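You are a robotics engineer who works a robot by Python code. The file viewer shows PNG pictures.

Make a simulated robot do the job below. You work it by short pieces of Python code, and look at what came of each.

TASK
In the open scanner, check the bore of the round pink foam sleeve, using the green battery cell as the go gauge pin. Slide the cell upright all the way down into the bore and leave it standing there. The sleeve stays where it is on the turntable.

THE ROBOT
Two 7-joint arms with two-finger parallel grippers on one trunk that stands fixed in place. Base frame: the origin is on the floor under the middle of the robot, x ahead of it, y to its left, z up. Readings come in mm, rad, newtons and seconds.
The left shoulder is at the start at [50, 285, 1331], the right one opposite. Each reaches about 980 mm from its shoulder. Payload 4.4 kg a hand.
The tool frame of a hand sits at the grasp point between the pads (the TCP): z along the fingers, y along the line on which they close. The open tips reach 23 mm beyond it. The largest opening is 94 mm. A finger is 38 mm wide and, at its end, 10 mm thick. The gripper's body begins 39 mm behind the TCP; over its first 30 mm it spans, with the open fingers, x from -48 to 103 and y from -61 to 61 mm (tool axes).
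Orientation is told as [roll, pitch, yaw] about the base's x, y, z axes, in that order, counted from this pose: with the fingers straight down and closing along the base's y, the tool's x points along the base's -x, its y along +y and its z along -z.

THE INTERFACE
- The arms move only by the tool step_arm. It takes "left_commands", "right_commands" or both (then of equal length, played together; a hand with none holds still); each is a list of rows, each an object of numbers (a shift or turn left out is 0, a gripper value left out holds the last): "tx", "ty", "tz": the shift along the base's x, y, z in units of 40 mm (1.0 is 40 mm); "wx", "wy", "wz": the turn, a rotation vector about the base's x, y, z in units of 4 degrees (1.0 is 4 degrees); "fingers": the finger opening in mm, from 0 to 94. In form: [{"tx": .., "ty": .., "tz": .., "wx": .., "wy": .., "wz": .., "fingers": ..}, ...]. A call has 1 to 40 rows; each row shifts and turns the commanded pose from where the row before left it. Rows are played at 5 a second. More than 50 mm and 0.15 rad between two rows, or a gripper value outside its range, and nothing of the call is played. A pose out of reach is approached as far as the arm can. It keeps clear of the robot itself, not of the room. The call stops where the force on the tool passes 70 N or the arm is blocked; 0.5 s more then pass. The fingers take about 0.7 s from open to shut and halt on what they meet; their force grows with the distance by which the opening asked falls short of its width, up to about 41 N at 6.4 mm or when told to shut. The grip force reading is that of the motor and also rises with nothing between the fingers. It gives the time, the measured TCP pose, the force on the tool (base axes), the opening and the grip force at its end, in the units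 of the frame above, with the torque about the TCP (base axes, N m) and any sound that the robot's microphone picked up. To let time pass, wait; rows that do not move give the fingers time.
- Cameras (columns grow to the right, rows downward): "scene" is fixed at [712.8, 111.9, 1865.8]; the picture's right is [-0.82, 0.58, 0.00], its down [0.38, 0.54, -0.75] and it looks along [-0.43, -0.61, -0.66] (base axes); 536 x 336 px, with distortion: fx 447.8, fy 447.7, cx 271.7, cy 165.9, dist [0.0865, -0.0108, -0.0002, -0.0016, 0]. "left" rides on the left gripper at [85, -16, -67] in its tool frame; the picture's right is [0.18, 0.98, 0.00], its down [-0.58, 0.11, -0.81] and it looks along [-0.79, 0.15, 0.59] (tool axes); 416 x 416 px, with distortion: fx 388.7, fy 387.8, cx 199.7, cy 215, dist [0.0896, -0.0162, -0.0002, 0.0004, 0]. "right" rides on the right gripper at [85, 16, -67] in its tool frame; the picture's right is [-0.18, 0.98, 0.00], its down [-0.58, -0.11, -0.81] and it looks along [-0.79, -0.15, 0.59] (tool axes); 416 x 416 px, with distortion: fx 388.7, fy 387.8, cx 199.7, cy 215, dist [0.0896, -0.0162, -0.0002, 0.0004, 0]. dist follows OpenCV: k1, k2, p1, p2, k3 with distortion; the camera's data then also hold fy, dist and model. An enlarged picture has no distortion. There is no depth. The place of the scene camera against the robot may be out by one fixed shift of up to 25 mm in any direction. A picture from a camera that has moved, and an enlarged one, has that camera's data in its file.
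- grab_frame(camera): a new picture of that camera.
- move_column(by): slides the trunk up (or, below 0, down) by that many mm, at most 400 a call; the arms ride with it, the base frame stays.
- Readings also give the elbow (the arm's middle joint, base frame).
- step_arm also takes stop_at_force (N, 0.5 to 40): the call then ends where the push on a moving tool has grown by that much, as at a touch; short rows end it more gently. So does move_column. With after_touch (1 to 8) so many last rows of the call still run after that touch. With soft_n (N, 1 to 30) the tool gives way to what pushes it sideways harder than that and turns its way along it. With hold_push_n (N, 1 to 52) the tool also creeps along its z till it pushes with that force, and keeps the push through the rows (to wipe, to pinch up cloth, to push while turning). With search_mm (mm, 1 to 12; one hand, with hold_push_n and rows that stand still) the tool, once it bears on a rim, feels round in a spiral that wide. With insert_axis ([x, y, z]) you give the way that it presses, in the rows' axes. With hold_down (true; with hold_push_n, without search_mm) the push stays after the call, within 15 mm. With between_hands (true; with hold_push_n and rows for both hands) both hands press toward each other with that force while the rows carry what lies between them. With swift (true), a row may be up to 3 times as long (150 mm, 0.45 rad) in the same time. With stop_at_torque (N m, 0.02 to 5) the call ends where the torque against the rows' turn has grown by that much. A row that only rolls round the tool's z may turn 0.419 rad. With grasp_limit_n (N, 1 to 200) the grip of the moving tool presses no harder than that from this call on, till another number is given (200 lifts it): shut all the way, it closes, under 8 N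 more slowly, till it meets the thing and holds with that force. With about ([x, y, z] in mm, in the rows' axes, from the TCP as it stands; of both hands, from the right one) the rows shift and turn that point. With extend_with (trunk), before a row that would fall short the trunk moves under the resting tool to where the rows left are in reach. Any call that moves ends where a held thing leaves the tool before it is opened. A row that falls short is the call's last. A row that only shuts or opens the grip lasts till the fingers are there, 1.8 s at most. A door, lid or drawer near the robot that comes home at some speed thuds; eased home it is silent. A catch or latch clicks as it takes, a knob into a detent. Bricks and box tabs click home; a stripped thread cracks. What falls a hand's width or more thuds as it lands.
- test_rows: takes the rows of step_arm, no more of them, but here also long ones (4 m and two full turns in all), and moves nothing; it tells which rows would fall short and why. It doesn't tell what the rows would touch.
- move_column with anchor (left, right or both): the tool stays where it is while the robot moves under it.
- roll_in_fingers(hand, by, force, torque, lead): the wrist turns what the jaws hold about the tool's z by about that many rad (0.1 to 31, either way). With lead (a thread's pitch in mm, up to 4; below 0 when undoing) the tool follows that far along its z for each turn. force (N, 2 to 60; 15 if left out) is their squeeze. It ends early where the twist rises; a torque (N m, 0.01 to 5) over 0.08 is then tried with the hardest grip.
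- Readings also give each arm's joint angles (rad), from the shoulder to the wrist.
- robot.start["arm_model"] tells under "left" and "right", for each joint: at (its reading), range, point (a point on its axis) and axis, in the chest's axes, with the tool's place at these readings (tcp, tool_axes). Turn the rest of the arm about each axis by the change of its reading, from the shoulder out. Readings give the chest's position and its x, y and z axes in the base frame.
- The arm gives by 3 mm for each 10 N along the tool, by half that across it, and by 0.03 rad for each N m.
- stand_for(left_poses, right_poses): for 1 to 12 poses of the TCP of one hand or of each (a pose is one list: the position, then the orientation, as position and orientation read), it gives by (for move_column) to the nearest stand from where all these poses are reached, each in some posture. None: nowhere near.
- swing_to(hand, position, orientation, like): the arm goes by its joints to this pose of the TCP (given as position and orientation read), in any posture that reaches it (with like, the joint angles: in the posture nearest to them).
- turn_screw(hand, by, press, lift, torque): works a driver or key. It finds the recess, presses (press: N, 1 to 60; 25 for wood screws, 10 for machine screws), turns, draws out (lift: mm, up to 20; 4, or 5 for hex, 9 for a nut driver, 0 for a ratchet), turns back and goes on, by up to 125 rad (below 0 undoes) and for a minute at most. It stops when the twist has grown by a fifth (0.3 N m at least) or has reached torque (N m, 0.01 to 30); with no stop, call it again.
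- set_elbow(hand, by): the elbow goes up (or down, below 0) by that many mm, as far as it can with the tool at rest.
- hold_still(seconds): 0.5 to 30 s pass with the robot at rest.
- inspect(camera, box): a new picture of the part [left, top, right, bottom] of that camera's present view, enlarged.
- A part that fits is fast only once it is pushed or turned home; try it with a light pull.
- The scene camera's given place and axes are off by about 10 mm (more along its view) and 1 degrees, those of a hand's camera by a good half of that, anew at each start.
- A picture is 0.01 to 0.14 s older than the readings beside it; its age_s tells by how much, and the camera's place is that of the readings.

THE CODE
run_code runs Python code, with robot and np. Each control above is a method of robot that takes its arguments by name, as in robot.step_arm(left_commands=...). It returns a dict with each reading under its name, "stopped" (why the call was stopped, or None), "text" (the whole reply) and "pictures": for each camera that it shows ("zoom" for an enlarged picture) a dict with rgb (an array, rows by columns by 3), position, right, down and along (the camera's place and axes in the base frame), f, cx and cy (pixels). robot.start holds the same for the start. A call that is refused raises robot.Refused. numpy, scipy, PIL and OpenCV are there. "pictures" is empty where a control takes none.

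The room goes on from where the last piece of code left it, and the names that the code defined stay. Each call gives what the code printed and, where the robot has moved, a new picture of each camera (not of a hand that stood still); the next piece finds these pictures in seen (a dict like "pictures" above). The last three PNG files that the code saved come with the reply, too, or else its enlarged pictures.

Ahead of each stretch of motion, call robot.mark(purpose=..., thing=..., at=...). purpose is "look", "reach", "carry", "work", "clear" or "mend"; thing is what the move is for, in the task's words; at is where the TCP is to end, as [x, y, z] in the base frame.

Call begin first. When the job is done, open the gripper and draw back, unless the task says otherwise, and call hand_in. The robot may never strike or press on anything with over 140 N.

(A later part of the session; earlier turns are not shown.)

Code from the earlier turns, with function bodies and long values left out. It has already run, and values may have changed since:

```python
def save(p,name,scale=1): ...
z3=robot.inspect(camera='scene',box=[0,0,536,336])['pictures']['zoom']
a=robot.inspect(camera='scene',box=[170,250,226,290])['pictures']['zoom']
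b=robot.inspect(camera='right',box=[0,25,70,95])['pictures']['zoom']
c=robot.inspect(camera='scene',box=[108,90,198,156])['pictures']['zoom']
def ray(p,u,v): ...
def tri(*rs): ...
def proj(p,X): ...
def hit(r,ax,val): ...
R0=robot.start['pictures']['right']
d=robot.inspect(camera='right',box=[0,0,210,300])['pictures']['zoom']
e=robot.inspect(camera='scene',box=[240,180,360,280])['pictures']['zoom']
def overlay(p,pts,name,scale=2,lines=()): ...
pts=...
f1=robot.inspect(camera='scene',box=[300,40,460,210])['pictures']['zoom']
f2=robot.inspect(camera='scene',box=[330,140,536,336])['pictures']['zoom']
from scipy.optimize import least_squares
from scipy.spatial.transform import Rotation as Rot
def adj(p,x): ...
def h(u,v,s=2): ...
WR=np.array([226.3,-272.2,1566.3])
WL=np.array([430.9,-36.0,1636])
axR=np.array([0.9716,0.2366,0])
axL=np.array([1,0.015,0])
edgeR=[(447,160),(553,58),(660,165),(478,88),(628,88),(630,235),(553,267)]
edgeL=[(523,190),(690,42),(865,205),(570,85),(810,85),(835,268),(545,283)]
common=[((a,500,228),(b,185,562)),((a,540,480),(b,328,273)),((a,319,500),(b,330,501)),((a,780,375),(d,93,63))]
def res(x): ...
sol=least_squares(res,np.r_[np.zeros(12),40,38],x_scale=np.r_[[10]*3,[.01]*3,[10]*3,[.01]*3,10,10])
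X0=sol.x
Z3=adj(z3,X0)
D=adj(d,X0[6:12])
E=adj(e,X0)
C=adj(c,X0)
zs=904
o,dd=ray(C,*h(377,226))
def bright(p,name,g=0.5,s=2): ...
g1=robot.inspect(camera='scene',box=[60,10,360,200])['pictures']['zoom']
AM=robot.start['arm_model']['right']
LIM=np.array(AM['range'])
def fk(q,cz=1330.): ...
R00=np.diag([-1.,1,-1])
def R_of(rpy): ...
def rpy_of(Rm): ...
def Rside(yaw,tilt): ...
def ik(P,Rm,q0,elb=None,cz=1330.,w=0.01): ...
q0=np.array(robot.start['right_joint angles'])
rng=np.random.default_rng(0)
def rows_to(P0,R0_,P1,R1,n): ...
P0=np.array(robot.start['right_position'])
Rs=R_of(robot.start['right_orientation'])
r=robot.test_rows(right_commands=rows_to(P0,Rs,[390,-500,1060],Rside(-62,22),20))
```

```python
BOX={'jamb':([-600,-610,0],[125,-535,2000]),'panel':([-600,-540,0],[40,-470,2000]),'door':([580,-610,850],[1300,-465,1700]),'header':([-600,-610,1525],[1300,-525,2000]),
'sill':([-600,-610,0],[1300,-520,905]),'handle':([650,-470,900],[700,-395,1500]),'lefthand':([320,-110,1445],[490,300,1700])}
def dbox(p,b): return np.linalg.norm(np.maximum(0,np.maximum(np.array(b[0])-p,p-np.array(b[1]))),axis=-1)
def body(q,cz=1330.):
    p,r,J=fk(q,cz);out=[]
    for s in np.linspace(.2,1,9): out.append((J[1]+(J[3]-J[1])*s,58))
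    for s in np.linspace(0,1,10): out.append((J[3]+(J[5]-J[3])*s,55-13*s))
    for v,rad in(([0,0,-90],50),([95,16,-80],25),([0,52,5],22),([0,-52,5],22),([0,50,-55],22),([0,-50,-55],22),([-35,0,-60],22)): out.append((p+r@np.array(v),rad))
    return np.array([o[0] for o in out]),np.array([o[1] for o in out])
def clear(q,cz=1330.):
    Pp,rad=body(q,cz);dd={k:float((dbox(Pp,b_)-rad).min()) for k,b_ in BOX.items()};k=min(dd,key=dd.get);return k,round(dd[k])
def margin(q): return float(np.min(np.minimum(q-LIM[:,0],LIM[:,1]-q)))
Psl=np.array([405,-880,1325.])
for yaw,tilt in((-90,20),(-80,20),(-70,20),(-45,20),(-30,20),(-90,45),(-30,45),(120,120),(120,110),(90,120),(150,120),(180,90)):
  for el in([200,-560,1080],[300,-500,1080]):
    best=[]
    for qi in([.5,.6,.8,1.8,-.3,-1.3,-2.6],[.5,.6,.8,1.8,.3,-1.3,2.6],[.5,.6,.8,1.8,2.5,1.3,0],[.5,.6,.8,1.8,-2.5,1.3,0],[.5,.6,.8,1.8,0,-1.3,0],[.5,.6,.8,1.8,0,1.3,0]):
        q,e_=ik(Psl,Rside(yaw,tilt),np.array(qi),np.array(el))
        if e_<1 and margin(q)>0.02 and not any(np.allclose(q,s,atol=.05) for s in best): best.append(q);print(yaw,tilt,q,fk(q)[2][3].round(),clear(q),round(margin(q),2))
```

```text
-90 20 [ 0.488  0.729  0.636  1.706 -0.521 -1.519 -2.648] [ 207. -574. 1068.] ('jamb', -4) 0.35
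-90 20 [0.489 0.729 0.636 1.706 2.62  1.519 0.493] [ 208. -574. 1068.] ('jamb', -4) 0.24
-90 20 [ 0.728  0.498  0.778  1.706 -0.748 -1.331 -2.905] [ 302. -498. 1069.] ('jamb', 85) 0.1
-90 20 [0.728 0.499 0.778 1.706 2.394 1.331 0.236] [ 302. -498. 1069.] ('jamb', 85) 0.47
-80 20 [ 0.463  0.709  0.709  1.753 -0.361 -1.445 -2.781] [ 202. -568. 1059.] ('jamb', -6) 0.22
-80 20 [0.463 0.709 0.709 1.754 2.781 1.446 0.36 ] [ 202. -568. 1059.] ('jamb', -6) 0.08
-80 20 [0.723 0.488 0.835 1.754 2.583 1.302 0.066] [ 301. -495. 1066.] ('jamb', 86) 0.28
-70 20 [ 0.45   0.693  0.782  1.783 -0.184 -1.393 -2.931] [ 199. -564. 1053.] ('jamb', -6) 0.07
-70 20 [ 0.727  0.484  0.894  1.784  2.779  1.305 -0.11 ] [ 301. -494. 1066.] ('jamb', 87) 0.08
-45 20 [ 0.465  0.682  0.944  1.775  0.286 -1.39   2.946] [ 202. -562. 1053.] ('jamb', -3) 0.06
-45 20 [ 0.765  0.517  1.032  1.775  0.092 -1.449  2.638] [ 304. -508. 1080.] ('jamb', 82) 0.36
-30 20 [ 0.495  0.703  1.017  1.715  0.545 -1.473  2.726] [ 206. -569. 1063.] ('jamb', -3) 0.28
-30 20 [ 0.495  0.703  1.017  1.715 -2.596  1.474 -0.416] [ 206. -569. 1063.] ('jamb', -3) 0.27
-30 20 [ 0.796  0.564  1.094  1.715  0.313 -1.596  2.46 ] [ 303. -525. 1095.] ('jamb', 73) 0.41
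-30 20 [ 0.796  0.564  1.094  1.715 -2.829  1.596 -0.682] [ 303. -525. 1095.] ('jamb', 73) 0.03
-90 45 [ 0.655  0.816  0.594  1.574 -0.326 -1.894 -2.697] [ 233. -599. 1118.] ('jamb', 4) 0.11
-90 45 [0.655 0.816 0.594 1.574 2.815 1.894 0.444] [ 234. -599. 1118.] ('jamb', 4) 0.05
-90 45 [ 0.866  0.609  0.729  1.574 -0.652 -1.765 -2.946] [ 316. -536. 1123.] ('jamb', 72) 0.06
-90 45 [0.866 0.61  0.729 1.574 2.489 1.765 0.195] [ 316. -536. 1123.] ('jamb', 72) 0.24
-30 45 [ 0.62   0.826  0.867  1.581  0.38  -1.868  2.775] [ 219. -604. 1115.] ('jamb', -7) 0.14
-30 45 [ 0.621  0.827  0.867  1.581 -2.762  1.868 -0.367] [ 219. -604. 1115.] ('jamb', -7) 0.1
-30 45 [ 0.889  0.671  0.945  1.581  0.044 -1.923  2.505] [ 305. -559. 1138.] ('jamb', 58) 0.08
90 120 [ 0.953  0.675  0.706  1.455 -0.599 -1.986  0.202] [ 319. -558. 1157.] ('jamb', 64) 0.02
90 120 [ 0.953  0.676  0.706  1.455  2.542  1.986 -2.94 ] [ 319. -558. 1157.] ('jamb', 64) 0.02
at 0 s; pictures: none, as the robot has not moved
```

```python
def jac(q,cz=1330.):
    p,r,_=fk(q,cz);J=np.zeros((6,7))
    for i in range(7):
        qq=q.copy();qq[i]+=1e-5;p2,r2,_=fk(qq,cz);J[:3,i]=(p2-p)/1e-2;J[3:,i]=Rot.from_matrix(r2@r.T).as_rotvec()/1e-5
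    return J
def track(q,P,Rm,cz=1330.):
    q=q.copy()
    for k in range(12):
        p,r,_=fk(q,cz);e_=np.r_[(P-p)/1000,Rot.from_matrix(Rm@r.T).as_rotvec()];J=jac(q,cz)
        q=np.clip(q+J.T@np.linalg.solve(J@J.T+1e-5*np.eye(6),e_),LIM[:,0],LIM[:,1])
    return q
def hdir(yaw): return np.array([np.cos(np.radians(yaw)),np.sin(np.radians(yaw)),0])
cell=np.array([432,-582,968.])
yawg=-65
Ppre=cell-70*hdir(yawg)+[0,0,110]
for qi in([0,0,.5,2,-.7,-1,-2.4],[0,0,.5,2,2.4,1,.7]):
    q1,e_=ik(Ppre,Rside(yawg,20),np.array(qi),np.array([30,-290,900]));print('q1',q1,e_,fk(q1)[2][3])
    for s in np.linspace(0,1,11):
        q=q0+(q1-q0)*s;p,r,J=fk(q);u=(Ppre-P0)/np.linalg.norm(Ppre-P0)
        print(round(s,1),p.round(),'z',r[:,2].round(2),'elb',J[3].round(),'dev',round(np.linalg.norm(np.cross(p-P0,u))),clear(q))
    q=q1;prev=(Ppre,yawg)
    for P,yw in((cell,yawg),(cell+[0,0,120],yawg),(np.array([420,-660,1280]),-75),(np.array([410,-780,1370]),-85),(Psl,-90),(Psl-[0,0,45],-90)):
        for s in np.linspace(0,1,7)[1:]: q=track(q,prev[0]+(P-prev[0])*s,Rside(prev[1]+(yw-prev[1])*s,20))
        prev=(P,yw);print('   ',P,q,fk(q)[2][3].round(),clear(q),round(margin(q),2))
```

```text
q1 [-0.12  -0.011  0.305  2.328 -0.799 -1.272 -2.46 ] 0.001787617313104101 [  18.764 -286.191  910.701]
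0.0 [ 227. -272. 1404.] z [ 0. -0. -1.] elb [ 299. -620. 1382.] dev 0 ('jamb', 31)
0.1 [ 222. -208. 1405.] z [-0.2   0.37 -0.91] elb [ 334. -595. 1336.] dev 52 ('jamb', 57)
0.2 [ 219. -159. 1431.] z [-0.39  0.67 -0.63] elb [ 357. -567. 1279.] dev 80 ('lefthand', 67)
0.3 [ 230. -134. 1476.] z [-0.49  0.85 -0.2 ] elb [ 366. -538. 1214.] dev 88 ('lefthand', 44)
0.4 [ 266. -142. 1524.] z [-0.43  0.85  0.29] elb [ 358. -506. 1147.] dev 109 ('lefthand', 40)
0.5 [ 327. -182. 1552.] z [-0.2   0.68  0.7 ] elb [ 333. -472. 1081.] dev 161 ('lefthand', 14)
0.6 [ 402. -249. 1540.] z [0.14 0.36 0.92] elb [ 292. -437. 1021.] dev 218 ('lefthand', 67)
0.7 [ 469. -331. 1475.] z [ 0.49 -0.04  0.87] elb [ 237. -400.  971.] dev 248 ('sill', 79)
0.8 [ 503. -413. 1362.] z [ 0.71 -0.43  0.56] elb [ 170. -363.  935.] dev 224 ('door', 69)
0.9 [ 482. -480. 1219.] z [ 0.68 -0.72  0.11] elb [  96. -325.  914.] dev 138 ('door', 39)
1.0 [ 402. -519. 1078.] z [ 0.4  -0.85 -0.34] elb [  19. -286.  911.] dev 0 ('door', 106)
    [ 432. -582.  968.] [-0.147  0.041  0.392  2.023 -0.789 -1.025 -2.246] [   7. -310.  912.] ('sill', 29) 0.44
    [ 432. -582. 1088.] [-0.029  0.116  0.403  2.219 -0.657 -1.273 -2.49 ] [  56. -341.  913.] ('panel', 72) 0.29
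    [ 420 -660 1280] [ 0.383  0.38   0.498  2.218 -0.599 -1.671 -2.792] [ 211. -450.  978.] ('sill', 43) 0.21
    [ 410 -780 1370] [ 0.61   0.607  0.562  1.939 -0.599 -1.672 -2.839] [ 258. -533. 1062.] ('jamb', 46) 0.16
    [ 405. -880. 1325.] [ 0.563  0.654  0.676  1.706 -0.597 -1.466 -2.732] [ 237. -550. 1063.] ('jamb', 26) 0.27
    [ 405. -880. 1280.] [ 0.487  0.599  0.715  1.713 -0.606 -1.407 -2.685] [ 222. -533. 1037.] ('jamb', 23) 0.32
q1 [-0.119 -0.011  0.305  2.328  2.343  1.273  0.681] 0.0017706699041636082 [  18.875 -286.227  910.693]
0.0 [ 227. -272. 1404.] z [ 0. -0. -1.] elb [ 299. -620. 1382.] dev 0 ('jamb', 31)
0.1 [ 191. -264. 1403.] z [-0.39  0.02 -0.92] elb [ 334. -595. 1336.] dev 32 ('jamb', 57)
0.2 [ 166. -273. 1420.] z [-0.71 -0.04 -0.7 ] elb [ 357. -567. 1279.] dev 52 ('jamb', 76)
0.3 [ 162. -299. 1447.] z [-0.91 -0.17 -0.38] elb [ 366. -538. 1214.] dev 71 ('jamb', 91)
0.4 [ 185. -339. 1471.] z [-0.93 -0.36 -0.04] elb [ 358. -506. 1147.] dev 99 ('panel', 99)
0.5 [ 233. -385. 1476.] z [-0.79 -0.57  0.23] elb [ 333. -472. 1082.] dev 133 ('header', 84)
0.6 [ 294. -432. 1451.] z [-0.52 -0.77  0.37] elb [ 292. -437. 1022.] dev 160 ('header', 74)
0.7 [ 356. -473. 1391.] z [-0.21 -0.91  0.35] elb [ 237. -400.  971.] dev 166 ('sill', 79)
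0.8 [ 401. -502. 1301.] z [ 0.08 -0.98  0.19] elb [ 170. -363.  935.] dev 142 ('sill', 102)
0.9 [ 419. -517. 1192.] z [ 0.29 -0.96 -0.06] elb [  96. -325.  914.] dev 85 ('door', 89)
1.0 [ 402. -519. 1078.] z [ 0.4  -0.85 -0.34] elb [  19. -286.  911.] dev 0 ('door', 106)
    [ 432. -582.  968.] [-0.146  0.041  0.392  2.023  2.353  1.025  0.895] [   7. -310.  912.] ('sill', 29) 0.44
    [ 432. -582. 1088.] [-0.029  0.116  0.403  2.219  2.485  1.273  0.651] [  56. -341.  913.] ('panel', 72) 0.29
    [ 420 -660 1280] [0.384 0.38  0.498 2.218 2.543 1.671 0.349] [ 211. -450.  978.] ('sill', 43) 0.3
    [ 410 -780 1370] [0.61  0.607 0.562 1.939 2.542 1.672 0.303] [ 258. -533. 1062.] ('jamb', 46) 0.32
    [ 405. -880. 1325.] [0.564 0.654 0.675 1.706 2.545 1.467 0.409] [ 237. -550. 1063.] ('jamb', 26) 0.32
    [ 405. -880. 1280.] [0.487 0.6   0.715 1.713 2.536 1.408 0.456] [ 222. -533. 1037.] ('jamb', 23) 0.33
at 0 s; pictures: none, as the robot has not moved
```

```python
Rt=Rs.T
CAMT={k:Rt@np.array(R0[k]) for k in('right','down','along')};CAMT['position']=Rt@(R0['position']-P0);print(CAMT)
def camat(p,r):
    q={k:r@CAMT[k] for k in('right','down','along')};q['position']=p+r@CAMT['position'];q.update(f=388.7,cx=199.7,cy=215);return q
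q1,e_=ik(Ppre,Rside(yawg,20),np.array([0,0,.5,2,2.4,1,.7]),np.array([70,-235,910]));print(q1,fk(q1)[2][3])
for s in np.linspace(0,1,21):
    q=q0+(q1-q0)*s;p,r,J=fk(q);cm=camat(p,r)
    print(round(s,2),p.round(),'look',cm['along'].round(2),'sleeve',proj(cm,[405,-880,1250]).round(),'above',proj(cm,[405,-880,1480]).round(),'cell',proj(cm,cell).round(),clear(q),round(np.linalg.norm(np.cross(p-P0,u))))
q=q1;prev=(Ppre,yawg)
for P,yw in((cell,yawg),(cell+[0,0,120],yawg),(np.array([420,-660,1280]),-75),(np.array([410,-780,1370]),-85),(Psl,-85),(Psl-[0,0,45],-85)):
    for s in np.linspace(0,1,7)[1:]: q=track(q,prev[0]+(P-prev[0])*s,Rside(prev[1]+(yw-prev[1])*s,20))
    prev=(P,yw);print('   ',P,q,fk(q)[2][3].round(),clear(q),round(margin(q),2))
```

```text
{'right': array([-0.185,  0.983,  0.002]), 'down': array([-0.582, -0.108, -0.806]), 'along': array([-0.792, -0.15 ,  0.592]), 'position': array([ 83.231,  14.806, -68.539])}
[-0.064 -0.165  0.39   2.328  2.324  1.149  0.556] [  41.99  -223.617  914.119]
0.0 [ 227. -272. 1404.] look [ 0.79 -0.15 -0.59] sleeve [-307.  250.] above [-540.  509.] cell [21. 77.] ('jamb', 31) 0
0.05 [ 208. -264. 1402.] look [ 0.67 -0.11 -0.74] sleeve [-330.  313.] above [-687.  619.] cell [ 25. 152.] ('jamb', 46) 18
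0.1 [ 189. -260. 1405.] look [ 0.51 -0.09 -0.85] sleeve [-356.  371.] above [-886.  739.] cell [ 31. 220.] ('jamb', 61) 33
0.15 [ 174. -262. 1413.] look [ 0.34 -0.08 -0.94] sleeve [-383.  420.] above [-1136.   854.] cell [ 36. 282.] ('jamb', 72) 44
0.2 [ 162. -268. 1424.] look [ 0.15 -0.09 -0.98] sleeve [-407.  457.] above [-1402.   929.] cell [ 39. 341.] ('jamb', 83) 53
0.25 [ 156. -280. 1439.] look [-0.03 -0.12 -0.99] sleeve [-422.  477.] above [-1578.   906.] cell [ 41. 398.] ('jamb', 92) 62
0.3 [ 156. -296. 1454.] look [-0.2  -0.17 -0.96] sleeve [-421.  476.] above [-1548.   761.] cell [ 39. 452.] ('panel', 99) 73
0.35 [ 164. -315. 1468.] look [-0.35 -0.24 -0.91] sleeve [-398.  453.] above [-1317.   552.] cell [ 35. 503.] ('panel', 102) 87
0.4 [ 179. -337. 1479.] look [-0.45 -0.33 -0.83] sleeve [-354.  413.] above [-1009.   361.] cell [ 29. 545.] ('panel', 105) 103
0.45 [ 200. -362. 1485.] look [-0.51 -0.43 -0.74] sleeve [-291.  363.] above [-722.  221.] cell [ 22. 576.] ('header', 100) 122
0.5 [ 227. -387. 1485.] look [-0.53 -0.53 -0.66] sleeve [-219.  311.] above [-492.  127.] cell [ 17. 590.] ('header', 80) 140
0.55 [ 258. -412. 1476.] look [-0.51 -0.62 -0.6 ] sleeve [-143.  262.] above [-312.   60.] cell [ 18. 586.] ('header', 67) 156
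0.6 [ 291. -436. 1459.] look [-0.45 -0.7  -0.56] sleeve [-69. 215.] above [-171.    7.] cell [ 28. 564.] ('header', 68) 168
0.65 [ 324. -459. 1432.] look [-0.36 -0.75 -0.55] sleeve [  3. 171.] above [-55. -45.] cell [ 46. 528.] ('header', 87) 174
0.7 [ 354. -478. 1397.] look [-0.25 -0.78 -0.58] sleeve [ 72. 125.] above [  47. -110.] cell [ 71. 484.] ('header', 105) 173
0.75 [ 381. -494. 1354.] look [-0.15 -0.76 -0.63] sleeve [140.  71.] above [ 146. -208.] cell [102. 437.] ('panel', 123) 164
0.8 [ 401. -507. 1305.] look [-0.04 -0.71 -0.7 ] sleeve [211.   1.] above [ 259. -385.] cell [136. 388.] ('door', 107) 147
0.85 [ 414. -516. 1251.] look [ 0.05 -0.63 -0.78] sleeve [ 289. -107.] above [ 439. -826.] cell [171. 337.] ('door', 94) 121
0.9 [ 419. -520. 1193.] look [ 0.13 -0.5  -0.85] sleeve [ 391. -311.] above [ 1298. -3749.] cell [201. 283.] ('door', 89) 87
0.95 [ 415. -521. 1135.] look [ 0.2  -0.36 -0.91] sleeve [ 578. -862.] above [-340. 2416.] cell [224. 221.] ('door', 93) 47
1.0 [ 402. -519. 1078.] look [ 0.26 -0.19 -0.95] sleeve [ 2463. -8573.] above [  87. 1076.] cell [226. 144.] ('door', 106) 0
    [ 432. -582.  968.] [-0.082 -0.096  0.496  2.023  2.337  0.912  0.761] [  33. -254.  911.] ('sill', 29) 0.31
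    [ 432. -582. 1088.] [ 0.035 -0.019  0.482  2.219  2.46   1.177  0.521] [  82. -286.  911.] ('door', 77) 0.29
    [ 420 -660 1280] [0.458 0.258 0.553 2.218 2.47  1.584 0.231] [ 244. -402.  976.] ('sill', 79) 0.3
    [ 410 -780 1370] [0.694 0.5   0.612 1.939 2.45  1.591 0.195] [ 295. -497. 1061.] ('header', 59) 0.41
    [ 405. -880. 1325.] [0.64  0.565 0.756 1.732 2.553 1.375 0.242] [ 269. -522. 1060.] ('jamb', 57) 0.31
    [ 405. -880. 1280.] [0.565 0.512 0.798 1.739 2.552 1.311 0.283] [ 254. -503. 1034.] ('jamb', 58) 0.31
at 0 s; pictures: none, as the robot has not moved
```

```python
LOG=[]
def rd(r):
    LOG.append(r)
    print({k:r[k] for k in r if k.startswith('right_') or k in('stopped','t','chest position') or 'sound' in k})
    extra=[k for k in r if not(k.startswith(('right_','left_')) or k in('stopped','t','chest position','chest axes','text','pictures','trunk travel left (down, up)'))]
    for k in extra: print(k,r[k])
    return r
qm=q0+(q1-q0)*0.7;pm,rm,_=fk(qm)
robot.mark(purpose='reach',thing='green battery cell',at=[float(v) for v in cell])
r=rd(robot.swing_to(hand='right',position=pm.tolist(),orientation=rpy_of(rm).tolist(),like=qm.tolist()));print(qm,pm,rpy_of(rm))
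r1=r
```

```text
Traceback (most recent call last):
  File "code11", line 11, in <module>
    r=rd(robot.swing_to(hand='right',position=pm.tolist(),orientation=rpy_of(rm).tolist(),like=qm.tolist()));print(qm,pm,rpy_of(rm))
         ~~~~~~~~~~~~~~^^^^^^^^^^^^^^^^^^^^^^^^^^^^^^^^^^^^^^^^^^^^^^^^^^^^^^^^^^^^^^^^^^^^^^^^^^^^^^^^^^^^
Refused: it found no way there; nothing moved
at 0 s; pictures: scene
```

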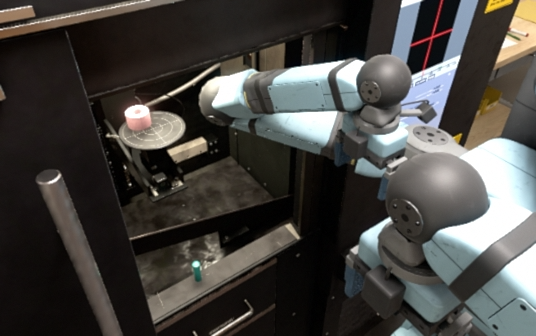

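```python
def rows_from(poses):
    out=[]
    for (pa,ra),(pb,rb) in zip(poses[:-1],poses[1:]): out+=rows_to(pa,ra,pb,rb,1)
    return out
poses=[fk(q0+(q1-q0)*s)[:2] for s in np.linspace(0,1,31)]
print(robot.test_rows(right_commands=rows_from(poses))['text'])
print(robot.test_rows(right_commands=rows_from(poses[:22]))['text'])
print(robot.stand_for(right_poses=[pm.tolist()+rpy_of(rm).tolist()])['text'])
print(qm,pm,rpy_of(rm))
```

```text
every row is in reach
every row is in reach
by: 0.0
[ 0.47   0.171  0.061  2.381  1.429  1.408 -0.011] [ 354.159 -478.098 1397.389] [ 2.447  1.151 -2.537]
at 0 s; pictures: scene
```

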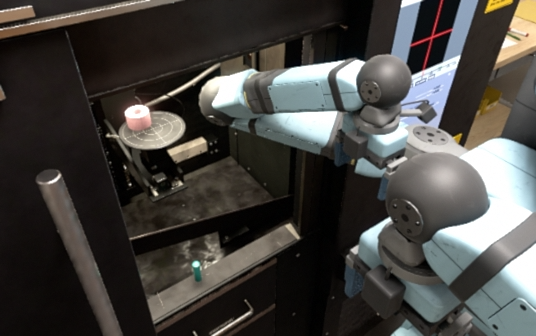

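```python
q=np.clip(q0,LIM[:,0],LIM[:,1])
for i,(p,r_) in enumerate(poses):
    q=track(q,p,r_)
    if i%2==0: print(i,q,fk(q)[2][3].round(),fk(q)[2][5].round(),clear(q))
```

```text
0 [ 1.72   0.956 -0.712  2.505 -0.658  2.007 -1.336] [ 298. -621. 1383.] [ 227. -272. 1566.] ('jamb', 30)
2 [ 1.69   0.947 -0.743  2.493 -0.466  1.912 -1.295] [ 303. -618. 1375.] [ 243. -267. 1559.] ('jamb', 34)
4 [ 1.656  0.948 -0.773  2.481 -0.265  1.846 -1.274] [ 304. -618. 1366.] [ 259. -265. 1550.] ('jamb', 34)
6 [ 1.618  0.959 -0.803  2.47  -0.056  1.821 -1.262] [ 302. -621. 1356.] [ 277. -265. 1539.] ('jamb', 32)
8 [ 1.578  0.979 -0.834  2.458  0.156  1.842 -1.249] [ 296. -625. 1345.] [ 294. -268. 1525.] ('jamb', 28)
10 [ 1.535  1.008 -0.87   2.446  0.369  1.912 -1.218] [ 287. -632. 1334.] [ 312. -272. 1509.] ('jamb', 21)
12 [ 1.471  1.035 -0.888  2.434  0.581  2.007 -1.143] [ 278. -638. 1320.] [ 330. -279. 1489.] ('jamb', 14)
14 [ 1.197  0.961 -0.667  2.422  0.812  2.007 -0.894] [ 289. -622. 1253.] [ 347. -288. 1465.] ('jamb', 25)
16 [ 0.951  0.858 -0.471  2.411  1.045  2.007 -0.63 ] [ 289. -597. 1181.] [ 363. -298. 1437.] ('jamb', 35)
18 [ 0.77   0.797 -0.358  2.399  1.278  2.007 -0.397] [ 271. -580. 1129.] [ 376. -310. 1405.] ('jamb', 33)
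20 [ 0.606  0.755 -0.274  2.387  1.515  2.007 -0.159] [ 242. -569. 1087.] [ 386. -322. 1367.] ('jamb', 20)
22 [ 0.446  0.731 -0.207  2.375  1.756  2.003  0.096] [ 204. -562. 1054.] [ 391. -335. 1325.] ('jamb', -2)
24 [ 0.28   0.688 -0.133  2.364  1.979  1.955  0.359] [ 159. -550. 1022.] [ 389. -347. 1280.] ('jamb', -32)
26 [ 0.111  0.619 -0.054  2.352  2.171  1.861  0.606] [ 108. -528.  992.] [ 381. -360. 1232.] ('jamb', -51)
28 [-0.053  0.533  0.023  2.34   2.334  1.737  0.832] [  51. -499.  968.] [ 364. -371. 1182.] ('panel', -47)
30 [-0.212  0.438  0.095  2.328  2.475  1.596  1.039] [ -10. -465.  955.] [ 338. -381. 1133.] ('panel', -53)
at 0 s; pictures: none, as the robot has not moved
```

```python
for qa in([1.45,0.75,-0.65,2.35,0.2,1.8,-1.0],[1.4,0.78,-0.7,2.33,0.4,1.85,-0.95],[1.3,0.7,-0.6,2.3,0.5,1.85,-0.8]):
    qa=np.array(qa);ps=[fk(q0+(qa-q0)*s)[:2] for s in np.linspace(0,1,13)]
    q=np.clip(q0,LIM[:,0],LIM[:,1])
    for i,(p,r_) in enumerate(ps):
        q=track(q,p,r_)
        if i%4==0: print(i,p.round(),q,fk(q)[2][3].round(),fk(q)[2][5].round(),clear(q))
    print(robot.test_rows(right_commands=rows_from(ps))['text'])
    print([clear(q+(qm-q)*s) for s in np.linspace(0,1,6)],[fk(q+(qm-q)*s)[0].round() for s in np.linspace(0,1,6)])
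```

```text
0 [ 227. -272. 1404.] [ 1.72   0.956 -0.712  2.505 -0.658  2.007 -1.336] [ 298. -621. 1383.] [ 227. -272. 1566.] ('jamb', 30)
4 [ 199. -262. 1415.] [ 1.694  0.931 -0.767  2.453 -0.376  1.917 -1.285] [ 308. -614. 1376.] [ 258. -264. 1566.] ('jamb', 38)
8 [ 180. -261. 1442.] [ 1.668  0.909 -0.823  2.402 -0.083  1.859 -1.245] [ 317. -607. 1370.] [ 290. -257. 1561.] ('jamb', 44)
12 [ 178. -269. 1481.] [ 1.641  0.886 -0.881  2.35   0.221  1.841 -1.199] [ 326. -601. 1362.] [ 322. -248. 1552.] ('jamb', 51)
every row is in reach
[('jamb', 51), ('jamb', 82), ('lefthand', 92), ('header', 95), ('header', 66), ('header', 105)] [array([ 178., -269., 1481.]), array([ 180., -282., 1507.]), array([ 207., -316., 1525.]), array([ 254., -366., 1519.]), array([ 310., -422., 1478.]), array([ 354., -478., 1397.])]
0 [ 227. -272. 1404.] [ 1.72   0.956 -0.712  2.505 -0.658  2.007 -1.336] [ 298. -621. 1383.] [ 227. -272. 1566.] ('jamb', 30)
4 [ 196. -269. 1415.] [ 1.684  0.943 -0.792  2.447 -0.311  1.937 -1.275] [ 305. -617. 1373.] [ 267. -265. 1561.] ('jamb', 35)
8 [ 182. -276. 1449.] [ 1.651  0.93  -0.876  2.388  0.045  1.91  -1.222] [ 312. -612. 1364.] [ 308. -257. 1549.] ('jamb', 40)
12 [ 196. -290. 1494.] [ 1.618  0.913 -0.961  2.33   0.414  1.931 -1.148] [ 319. -607. 1354.] [ 348. -249. 1530.] ('jamb', 45)
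every row is in reach
[('jamb', 45), ('jamb', 78), ('lefthand', 85), ('header', 96), ('header', 70), ('header', 105)] [array([ 196., -290., 1494.]), array([ 204., -296., 1515.]), array([ 230., -324., 1527.]), array([ 272., -368., 1517.]), array([ 319., -422., 1475.]), array([ 354., -478., 1397.])]
0 [ 227. -272. 1404.] [ 1.72   0.956 -0.712  2.505 -0.658  2.007 -1.336] [ 298. -621. 1383.] [ 227. -272. 1566.] ('jamb', 30)
4 [ 195. -268. 1419.] [ 1.685  0.942 -0.799  2.437 -0.28   1.929 -1.261] [ 305. -616. 1373.] [ 271. -265. 1562.] ('jamb', 35)
8 [ 185. -280. 1459.] [ 1.651  0.93  -0.892  2.368  0.112  1.927 -1.199] [ 312. -612. 1364.] [ 317. -257. 1549.] ('jamb', 40)
12 [ 212. -305. 1506.] [ 1.615  0.917 -0.987  2.3    0.52   2.007 -1.097] [ 318. -608. 1353.] [ 364. -250. 1527.] ('jamb', 45)
every row is in reach
[('jamb', 45), ('jamb', 77), ('lefthand', 83), ('header', 94), ('header', 72), ('header', 105)] [array([ 212., -305., 1506.]), array([ 221., -307., 1522.]), array([ 246., -331., 1529.]), array([ 284., -372., 1516.]), array([ 325., -423., 1473.]), array([ 354., -478., 1397.])]
at 0 s; pictures: scene
```

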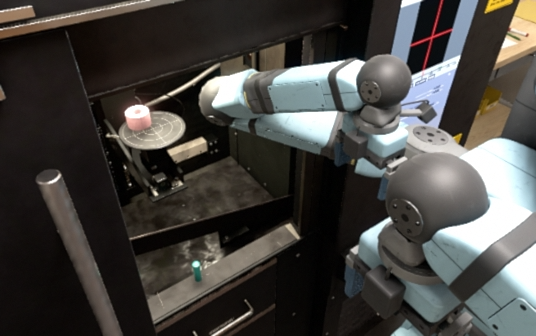

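```python
for qa in([1.25,0.7,-0.6,2.3,-0.3,1.7,-1.0],[1.3,0.7,-0.75,2.25,-0.1,1.6,-1.0],[1.2,0.6,-0.7,2.2,0.0,1.5,-0.9]):
    qa=np.array(qa);ps=[fk(q0+(qa-q0)*s)[:2] for s in np.linspace(0,1,13)]
    q=np.clip(q0,LIM[:,0],LIM[:,1])
    for i,(p,r_) in enumerate(ps):
        q=track(q,p,r_)
        if i%4==0: print(i,p.round(),q,fk(q)[2][3].round(),fk(q)[2][5].round(),clear(q))
    print(robot.test_rows(right_commands=rows_from(ps))['text'])
    for s in np.linspace(0,1,11):
        qq=q+(q1-q)*s;p,r_,_=fk(qq);pa=fk(q)[0];uu=(Ppre-pa)/np.linalg.norm(Ppre-pa)
        print('    ',round(s,1),p.round(),clear(qq),round(np.linalg.norm(np.cross(p-pa,uu))),proj(camat(p,r_),[405,-880,1250]).round())
```

```text
0 [ 227. -272. 1404.] [ 1.72   0.956 -0.712  2.505 -0.658  2.007 -1.336] [ 298. -621. 1383.] [ 227. -272. 1566.] ('jamb', 30)
4 [ 228. -245. 1404.] [ 1.641  0.926 -0.767  2.437 -0.537  1.867 -1.293] [ 312. -612. 1363.] [ 275. -265. 1558.] ('jamb', 40)
8 [ 232. -223. 1411.] [ 1.557  0.898 -0.821  2.368 -0.394  1.741 -1.26 ] [ 323. -604. 1340.] [ 324. -257. 1540.] ('jamb', 48)
12 [ 244. -206. 1423.] [ 1.468  0.871 -0.872  2.3   -0.229  1.637 -1.233] [ 332. -596. 1314.] [ 373. -250. 1511.] ('lefthand', 45)
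every row is in reach
     0.0 [ 244. -206. 1423.] ('lefthand', 45) 0 [-739.  787.]
     0.1 [ 224. -214. 1455.] ('lefthand', 51) 29 [-787.  826.]
     0.2 [ 224. -238. 1487.] ('lefthand', 66) 67 [-685.  718.]
     0.3 [ 245. -277. 1509.] ('lefthand', 89) 110 [-474.  541.]
     0.4 [ 283. -324. 1513.] ('lefthand', 101) 151 [-261.  393.]
     0.5 [ 332. -375. 1492.] ('header', 97) 182 [-87. 289.]
     0.6 [ 381. -422. 1443.] ('header', 101) 194 [ 52. 209.]
     0.7 [ 419. -462. 1369.] ('door', 91) 182 [175. 124.]
     0.8 [ 439. -492. 1277.] ('door', 70) 144 [302. -10.]
     0.9 [ 434. -511. 1177.] ('door', 75) 82 [ 483. -368.]
     1.0 [ 402. -519. 1078.] ('door', 106) 0 [ 2463. -8573.]
0 [ 227. -272. 1404.] [ 1.72   0.956 -0.712  2.505 -0.658  2.007 -1.336] [ 298. -621. 1383.] [ 227. -272. 1566.] ('jamb', 30)
4 [ 223. -241. 1408.] [ 1.636  0.908 -0.791  2.42  -0.469  1.848 -1.274] [ 318. -607. 1362.] [ 285. -259. 1556.] ('jamb', 45)
8 [ 227. -214. 1423.] [ 1.55   0.858 -0.869  2.335 -0.262  1.707 -1.218] [ 336. -593. 1337.] [ 344. -243. 1532.] ('lefthand', 58)
12 [ 248. -191. 1445.] [ 1.46   0.804 -0.944  2.25  -0.035  1.589 -1.163] [ 353. -576. 1308.] [ 399. -224. 1494.] ('lefthand', 23)
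every row is in reach
     0.0 [ 248. -191. 1445.] ('lefthand', 23) 0 [-736.  804.]
     0.1 [ 238. -204. 1478.] ('lefthand', 31) 32 [-681.  750.]
     0.2 [ 248. -232. 1507.] ('lefthand', 49) 72 [-519.  610.]
     0.3 [ 276. -272. 1523.] ('lefthand', 67) 115 [-325.  466.]
     0.4 [ 317. -318. 1518.] ('lefthand', 83) 154 [-153.  355.]
     0.5 [ 364. -367. 1490.] ('header', 110) 182 [-12. 273.]
     0.6 [ 408. -413. 1436.] ('door', 109) 192 [108. 202.]
     0.7 [ 439. -453. 1360.] ('door', 71) 178 [220. 118.]
     0.8 [ 451. -484. 1270.] ('door', 58) 140 [342. -23.]
     0.9 [ 439. -506. 1172.] ('door', 70) 80 [ 525. -405.]
     1.0 [ 402. -519. 1078.] ('door', 106) 0 [ 2463. -8573.]
0 [ 227. -272. 1404.] [ 1.72   0.956 -0.712  2.505 -0.658  2.007 -1.336] [ 298. -621. 1383.] [ 227. -272. 1566.] ('jamb', 30)
4 [ 221. -232. 1412.] [ 1.624  0.891 -0.801  2.403 -0.432  1.807 -1.263] [ 324. -603. 1359.] [ 294. -255. 1555.] ('jamb', 49)
8 [ 230. -201. 1437.] [ 1.523  0.825 -0.885  2.302 -0.171  1.639 -1.2  ] [ 347. -583. 1328.] [ 362. -234. 1525.] ('lefthand', 44)
12 [ 265. -178. 1468.] [ 1.414  0.753 -0.963  2.2    0.123  1.515 -1.136] [ 366. -560. 1292.] [ 423. -209. 1476.] ('lefthand', 7)
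every row is in reach
     0.0 [ 265. -178. 1468.] ('lefthand', 7) 0 [-915.  934.]
     0.1 [ 263. -196. 1499.] ('lefthand', 15) 34 [-725.  770.]
     0.2 [ 279. -227. 1522.] ('lefthand', 37) 75 [-482.  582.]
     0.3 [ 310. -268. 1530.] ('lefthand', 58) 117 [-269.  439.]
     0.4 [ 351. -315. 1518.] ('lefthand', 78) 153 [-102.  340.]
     0.5 [ 394. -363. 1483.] ('lefthand', 109) 178 [ 30. 266.]
     0.6 [ 431. -409. 1425.] ('door', 88) 185 [144. 198.]
     0.7 [ 455. -448. 1349.] ('door', 56) 170 [252. 114.]
     0.8 [ 460. -480. 1260.] ('door', 49) 134 [374. -35.]
     0.9 [ 443. -504. 1167.] ('door', 67) 76 [ 560. -439.]
     1.0 [ 402. -519. 1078.] ('door', 106) 0 [ 2463. -8573.]
at 0 s; pictures: scene
```

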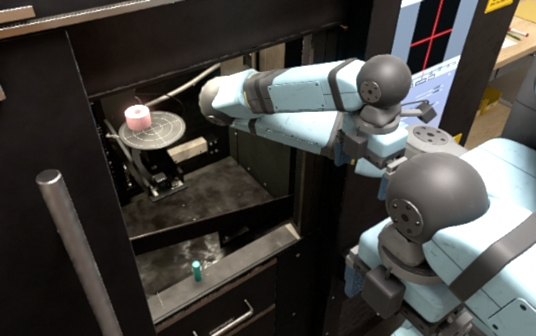

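```python
qa=np.array([1.35,0.75,-0.65,2.32,0.15,1.8,-0.95]);ps=[fk(q0+(qa-q0)*s)[:2] for s in np.linspace(0,1,12)]
q=np.clip(q0,LIM[:,0],LIM[:,1])
for p,r_ in ps: q=track(q,p,r_)
print('pred',q,fk(q)[2][3].round(),clear(q),ps[-1][0])
rw=rows_from(ps);print(max(np.linalg.norm([w['wx'],w['wy'],w['wz']]) for w in rw)*np.radians(4))
t=robot.test_rows(right_commands=rw)['text'];print(t)
if t.startswith('every'):
    robot.mark(purpose='reach',thing='green battery cell',at=[float(v) for v in cell])
    r=rd(robot.step_arm(right_commands=rw))
```

```text
pred [ 1.576  0.903 -0.924  2.32   0.179  1.837 -1.179] [ 323. -605. 1343.] ('jamb', 48) [ 204.292 -262.969 1467.715]
0.11024379217695227
every row is in reach
{'stopped': None, 't': 2.9, 'right_position': [205.0, -261.8, 1467.8], 'right_orientation': [0.009, 1.193, 0.087], 'right_contact_force': [0.0, -0.6, 0.4], 'right_torque': [0.01, -0.03, -0.02], 'right_opening': 94.0, 'right_finger_force': 0.0, 'right_joint angles': [1.587, 0.904, -0.939, 2.316, 0.18, 1.836, -1.189], 'right_elbow': [322.0, -607.1, 1345.2], 'chest position': [-0.6, -0.2, 1330.0]}
right joints allow a turn about the tool's z of [5.061, -3.142]
at 3 s; pictures: scene, right
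```

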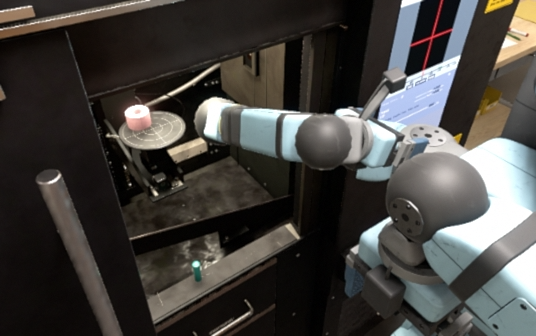

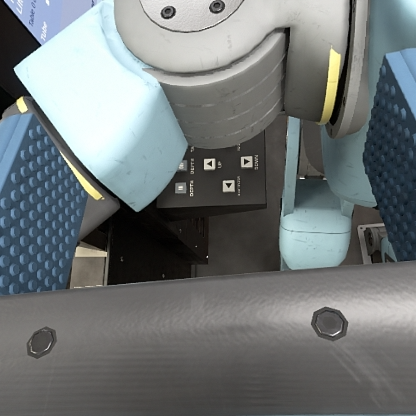

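```python
r2=r
k1=robot.inspect(camera='right',box=[130,100,330,300])['pictures']['zoom'];bright(k1,'z1.png',0.6)
k2=robot.inspect(camera='scene',box=[310,200,430,336])['pictures']['zoom'];bright(k2,'z2.png',0.45)
k3=robot.inspect(camera='scene',box=[180,30,440,200])['pictures']['zoom'];qn=np.array(r['right_joint angles']);overlay(adj(k3,X0),[fk(qn)[2][5],fk(qn)[2][3]],'z3.png')
print(k1['position'],camat(np.array(r['right_position']),R_of(r['right_orientation'])),k1['along'],fk(qn)[0])
for zz in(1000,900,800,700): print(hit(ray(seen['right'],266,205),2,zz),hit(ray(seen['right'],160,208),2,zz),hit(ray(E,*h(808,490)),2,zz))
```

```text
[ 234.8 -245.6 1574.7] {'right': array([-0.011,  0.985, -0.169]), 'down': array([ 0.969, -0.031, -0.244]), 'along': array([-0.245, -0.167, -0.955]), 'position': array([ 236.767, -244.787, 1570.492]), 'f': 388.7, 'cx': 199.7, 'cy': 215} [-0.243 -0.166 -0.956] [ 205.51  -261.642 1468.547]
[  75.967 -243.936 1000.   ] [  74.936 -409.016 1000.   ] [ 129.772 -376.265 1000.   ]
[  48.33  -243.646  900.   ] [  47.119 -437.451  900.   ] [  66.561 -429.558  900.   ]
[  20.692 -243.356  800.   ] [  19.302 -465.886  800.   ] [   3.351 -482.851  800.   ]
[  -6.945 -243.067  700.   ] [  -8.514 -494.321  700.   ] [ -59.859 -536.144  700.   ]
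at 3 s; pictures: z1.png, z2.png, z3.png
```

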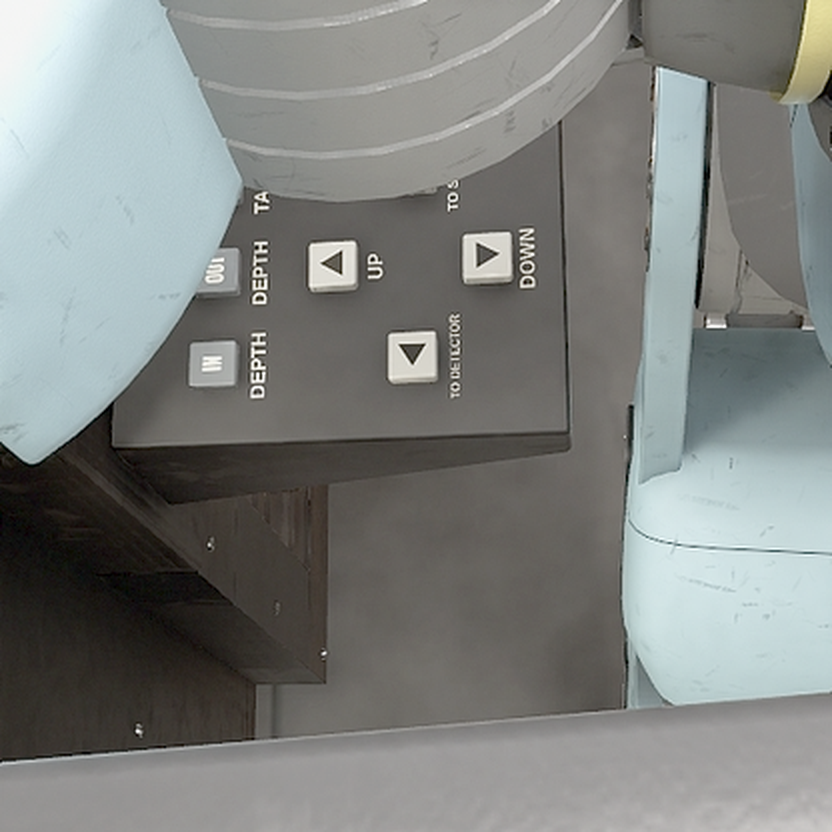

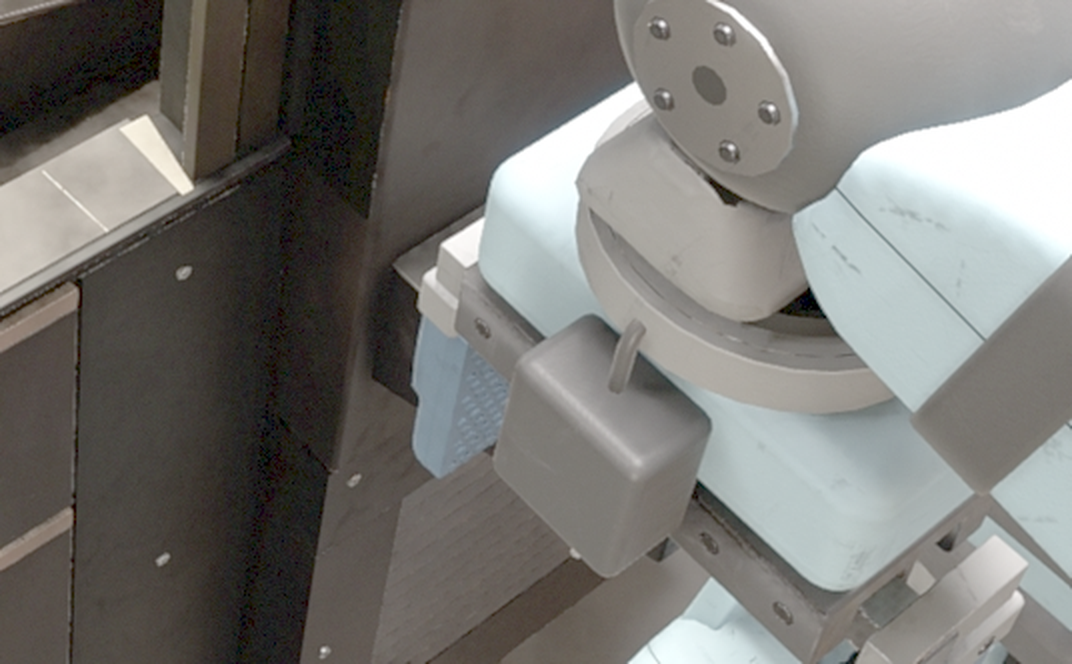

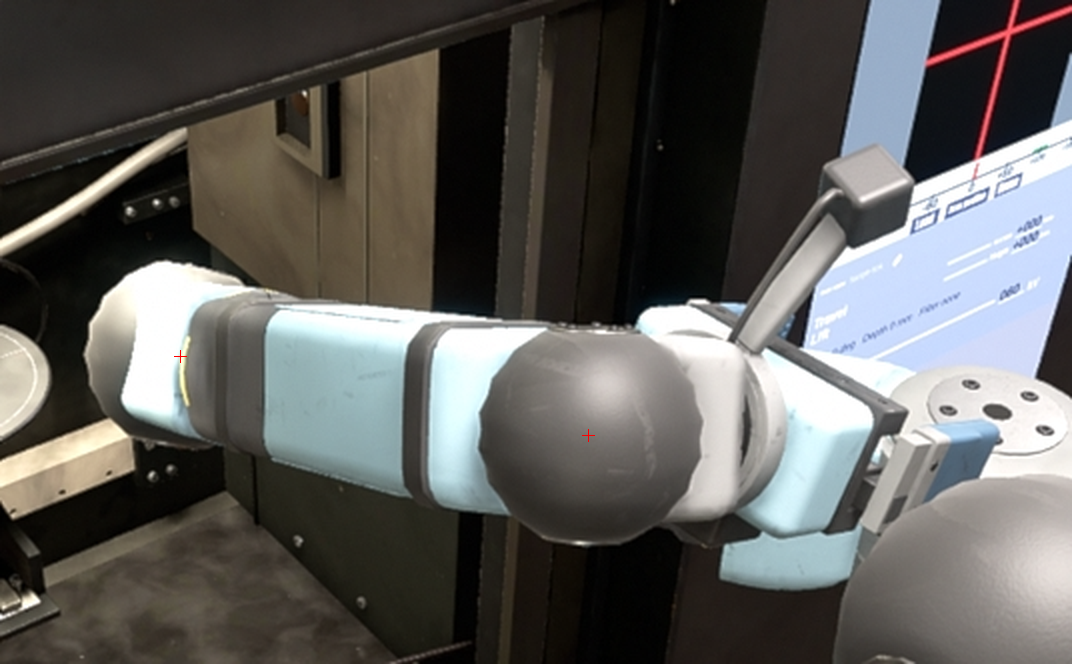

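```python
K2=adj(k2,X0)
print('keypad back top corner',tri(ray(k1,*h(112,445)),ray(K2,*h(394,265))))
print('keypad back low corner',tri(ray(k1,*h(168,503)),ray(K2,*h(373,378))))
xk=tri(ray(k1,*h(112,445)),ray(K2,*h(394,265)))[0][0]
print('front corner',hit(ray(k1,*h(568,432)),0,xk))
print('panel corner',tri(ray(k1,*h(205,573)),ray(K2,*h(333,470))))
print('elbow radius', 92/2/k3['f']*((fk(qn)[2][3]-Z3['position'])@Z3['along']))
for p_ in (R0,r['pictures'].get('right',seen['right']),seen['right'],k1): print(p_['position'],p_['along'],p_['age_s'])
print(r['text'])
```

```text
keypad back top corner (array([  27.88 , -462.814,  838.39 ]), [0.43528554205565045, 0.43528554205563325])
keypad back low corner (array([  31.726, -461.094,  731.08 ]), [0.2001089213604882, 0.20010892136060182])
front corner [  27.88  -243.639  834.195]
panel corner (array([  57.435, -457.55 ,  656.297]), [1.4740892127956005, 1.4740892127958454])
elbow radius 49.94525196333275
[ 143.3 -257.3 1473.4] [ 0.793 -0.148 -0.591] 0.026
[ 234.8 -245.6 1574.7] [-0.243 -0.166 -0.956] 0.049
[ 234.8 -245.6 1574.7] [-0.243 -0.166 -0.956] 0.049
[ 234.8 -245.6 1574.7] [-0.243 -0.166 -0.956] 0.049
t: 2.9
left_position: [430.8, -35.8, 1474.7]
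left_orientation: [-0.001, 0.0, 0.002]
left_contact_force: [-0.7, 0.5, 0.7]
left_torque: [0.0, 0.02, -0.04]
left_opening: 94.3
left_finger_force: 0.0
left_joint angles: [2.091, 0.206, -1.391, 1.655, -1.026, 1.785, -1.585]
left_elbow: [407.5, 353.4, 1538.7]
right_position: [205.0, -261.8, 1467.8]
right_orientation: [0.009, 1.193, 0.087]
right_contact_force: [0.0, -0.6, 0.4]
right_torque: [0.01, -0.03, -0.02]
right_opening: 94.0
right_finger_force: 0.0
right_joint angles: [1.587, 0.904, -0.939, 2.316, 0.18, 1.836, -1.189]
right_elbow: [322.0, -607.1, 1345.2]
right joints allow a turn about the tool's z of: [5.061, -3.142]
trunk travel left (down, up): [-410.0, 153.0]
chest position: [-0.6, -0.2, 1330.0]
chest axes: [[1.0, 0.0, 0.0003], [0.0, 1.0, 0.0], [-0.0003, 0.0, 1.0]]
at 3 s; pictures: none, as the robot has not moved
```

```python
BOX['keypad']=([-500,-465,720],[32,-240,848]);BOX['panel']=([-600,-540,0],[60,-455,2000])
CAMT['position']=np.array([85.,16,-67])
yawg=-88
Ppre=cell-55*hdir(yawg)+[0,0,100]
for el in([120,-230,915],[120,-200,915]):
    q1,e_=ik(Ppre,Rside(yawg,20),np.array([0,0,.5,2,2.4,1,.7]),np.array(el));print('q1',q1,fk(q1)[2][3])
    for s in np.linspace(0,1,11):
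        qq=qn+(q1-qn)*s;p,r_,_=fk(qq);pa=fk(qn)[0];uu=(Ppre-pa)/np.linalg.norm(Ppre-pa)
        print('    ',round(s,1),p.round(),clear(qq),round(np.linalg.norm(np.cross(p-pa,uu))),proj(camat(p,r_),[405,-880,1250]).round(),proj(camat(p,r_),[405,-880,1480]).round())
    q=q1;prev=(Ppre,yawg)
    for P,yw in((cell,yawg),(cell+[0,0,120],yawg),(np.array([425,-640,1250]),yawg),(np.array([415,-760,1360]),yawg),(Psl,yawg),(Psl-[0,0,45],yawg)):
        for s in np.linspace(0,1,7)[1:]: q=track(q,prev[0]+(P-prev[0])*s,Rside(prev[1]+(yw-prev[1])*s,20))
        prev=(P,yw);print('   ',P,q,fk(q)[2][3].round(),clear(q),round(margin(q),2),round(dbox(fk(q)[2][3],BOX['keypad'])-58))
```

```text
q1 [ 0.108 -0.151  0.345  2.117  1.923  1.393  0.844] [ 113.569 -228.4    918.243]
     0.0 [ 206. -262. 1469.] ('panel', 45) 0 [-401.  489.] [-1366.   742.]
     0.1 [ 211. -265. 1493.] ('panel', 58) 21 [-338.  476.] [-965.  539.]
     0.2 [ 228. -280. 1515.] ('panel', 69) 52 [-257.  437.] [-629.  379.]
     0.3 [ 258. -306. 1527.] ('panel', 78) 90 [-166.  382.] [-379.  266.]
     0.4 [ 299. -340. 1525.] ('panel', 86) 129 [-75. 321.] [-196.  182.]
     0.5 [ 347. -379. 1502.] ('header', 91) 162 [ 12. 258.] [-59. 107.]
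     0.6 [ 395. -420. 1456.] ('header', 85) 180 [ 93. 188.] [51. 18.]
     0.7 [ 435. -458. 1384.] ('door', 74) 177 [168.  99.] [ 148. -129.]
     0.8 [ 459. -491. 1292.] ('door', 48) 147 [236. -47.] [ 247. -506.]
     0.9 [ 459. -515. 1183.] ('door', 47) 88 [ 289. -400.] [  645. -6941.]
     1.0 [ 430. -527. 1068.] ('keypad', 50) 0 [   -3. -4600.] [ 318. 1166.]
    [ 432. -582.  968.] [ 0.036 -0.086  0.44   1.909  1.993  1.247  1.06 ] [  83. -257.  912.] ('keypad', 24) 0.31 24
    [ 432. -582. 1088.] [ 0.163 -0.054  0.433  2.096  2.038  1.387  0.768] [ 136. -271.  919.] ('keypad', 68) 0.35 68
    [ 425 -640 1250] [0.466 0.141 0.5   2.159 2.151 1.558 0.378] [ 252. -354.  968.] ('door', 85) 0.35 192
    [ 415 -760 1360] [0.725 0.404 0.611 1.959 2.318 1.56  0.188] [ 315. -461. 1055.] ('header', 68) 0.45 293
    [ 405. -880. 1325.] [0.697 0.521 0.77  1.717 2.454 1.347 0.232] [ 290. -506. 1065.] ('panel', 61) 0.41 282
    [ 405. -880. 1280.] [0.622 0.471 0.814 1.724 2.456 1.286 0.276] [ 275. -489. 1039.] ('panel', 61) 0.41 252
q1 [ 0.132 -0.213  0.39   2.117  1.892  1.327  0.821] [ 122.704 -203.478  923.974]
     0.0 [ 206. -262. 1469.] ('panel', 45) 0 [-401.  489.] [-1366.   742.]
     0.1 [ 210. -264. 1494.] ('panel', 58) 20 [-343.  477.] [-982.  544.]
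     0.2 [ 225. -278. 1517.] ('panel', 70) 51 [-265.  438.] [-649.  384.]
     0.3 [ 254. -304. 1531.] ('panel', 80) 90 [-176.  384.] [-395.  269.]
     0.4 [ 295. -339. 1531.] ('panel', 88) 130 [-84. 323.] [-209.  185.]
     0.5 [ 343. -379. 1509.] ('header', 89) 164 [  5. 260.] [-69. 110.]
     0.6 [ 392. -421. 1463.] ('header', 79) 183 [ 87. 191.] [44. 22.]
     0.7 [ 433. -461. 1391.] ('door', 76) 181 [163. 103.] [ 142. -123.]
     0.8 [ 458. -494. 1297.] ('door', 49) 151 [233. -42.] [ 243. -495.]
     0.9 [ 459. -517. 1186.] ('door', 47) 90 [ 288. -392.] [  628. -6617.]
     1.0 [ 430. -527. 1068.] ('keypad', 66) 0 [   -3. -4600.] [ 318. 1166.]
    [ 432. -582.  968.] [ 0.063 -0.141  0.488  1.909  1.96   1.189  1.033] [  94. -235.  915.] ('sill', 29) 0.26 33
    [ 432. -582. 1088.] [ 0.191 -0.112  0.476  2.096  2.009  1.326  0.738] [ 147. -247.  923.] ('door', 74) 0.29 79
    [ 425 -640 1250] [0.497 0.086 0.534 2.159 2.121 1.502 0.342] [ 264. -331.  971.] ('door', 85) 0.35 205
    [ 415 -760 1360] [0.76  0.358 0.639 1.959 2.282 1.516 0.148] [ 330. -443. 1059.] ('header', 68) 0.49 307
    [ 405. -880. 1325.] [0.737 0.486 0.796 1.717 2.421 1.313 0.191] [ 306. -494. 1069.] ('panel', 68) 0.44 295
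    [ 405. -880. 1280.] [0.663 0.438 0.841 1.724 2.426 1.252 0.235] [ 291. -476. 1043.] ('panel', 69) 0.44 266
at 3 s; pictures: none, as the robot has not moved
```

```python
q1,e_=ik(Ppre,Rside(yawg,20),np.array([0,0,.5,2,2.4,1,.7]),np.array([120,-212,915]))
qm=qn+(q1-qn)*0.65;pm,rm,_=fk(qm)
robot.mark(purpose='reach',thing='green battery cell',at=[float(v) for v in cell])
r=rd(robot.swing_to(hand='right',position=pm.tolist(),orientation=rpy_of(rm).tolist(),like=qm.tolist()));print(qm,pm,rpy_of(rm))
r3=r
```

```text
Traceback (most recent call last):
  File "code20", line 5, in <module>
    r=rd(robot.swing_to(hand='right',position=pm.tolist(),orientation=rpy_of(rm).tolist(),like=qm.tolist()));print(qm,pm,rpy_of(rm))
         ~~~~~~~~~~~~~~^^^^^^^^^^^^^^^^^^^^^^^^^^^^^^^^^^^^^^^^^^^^^^^^^^^^^^^^^^^^^^^^^^^^^^^^^^^^^^^^^^^^
Refused: it found no way there; nothing moved
at 3 s; pictures: scene
```

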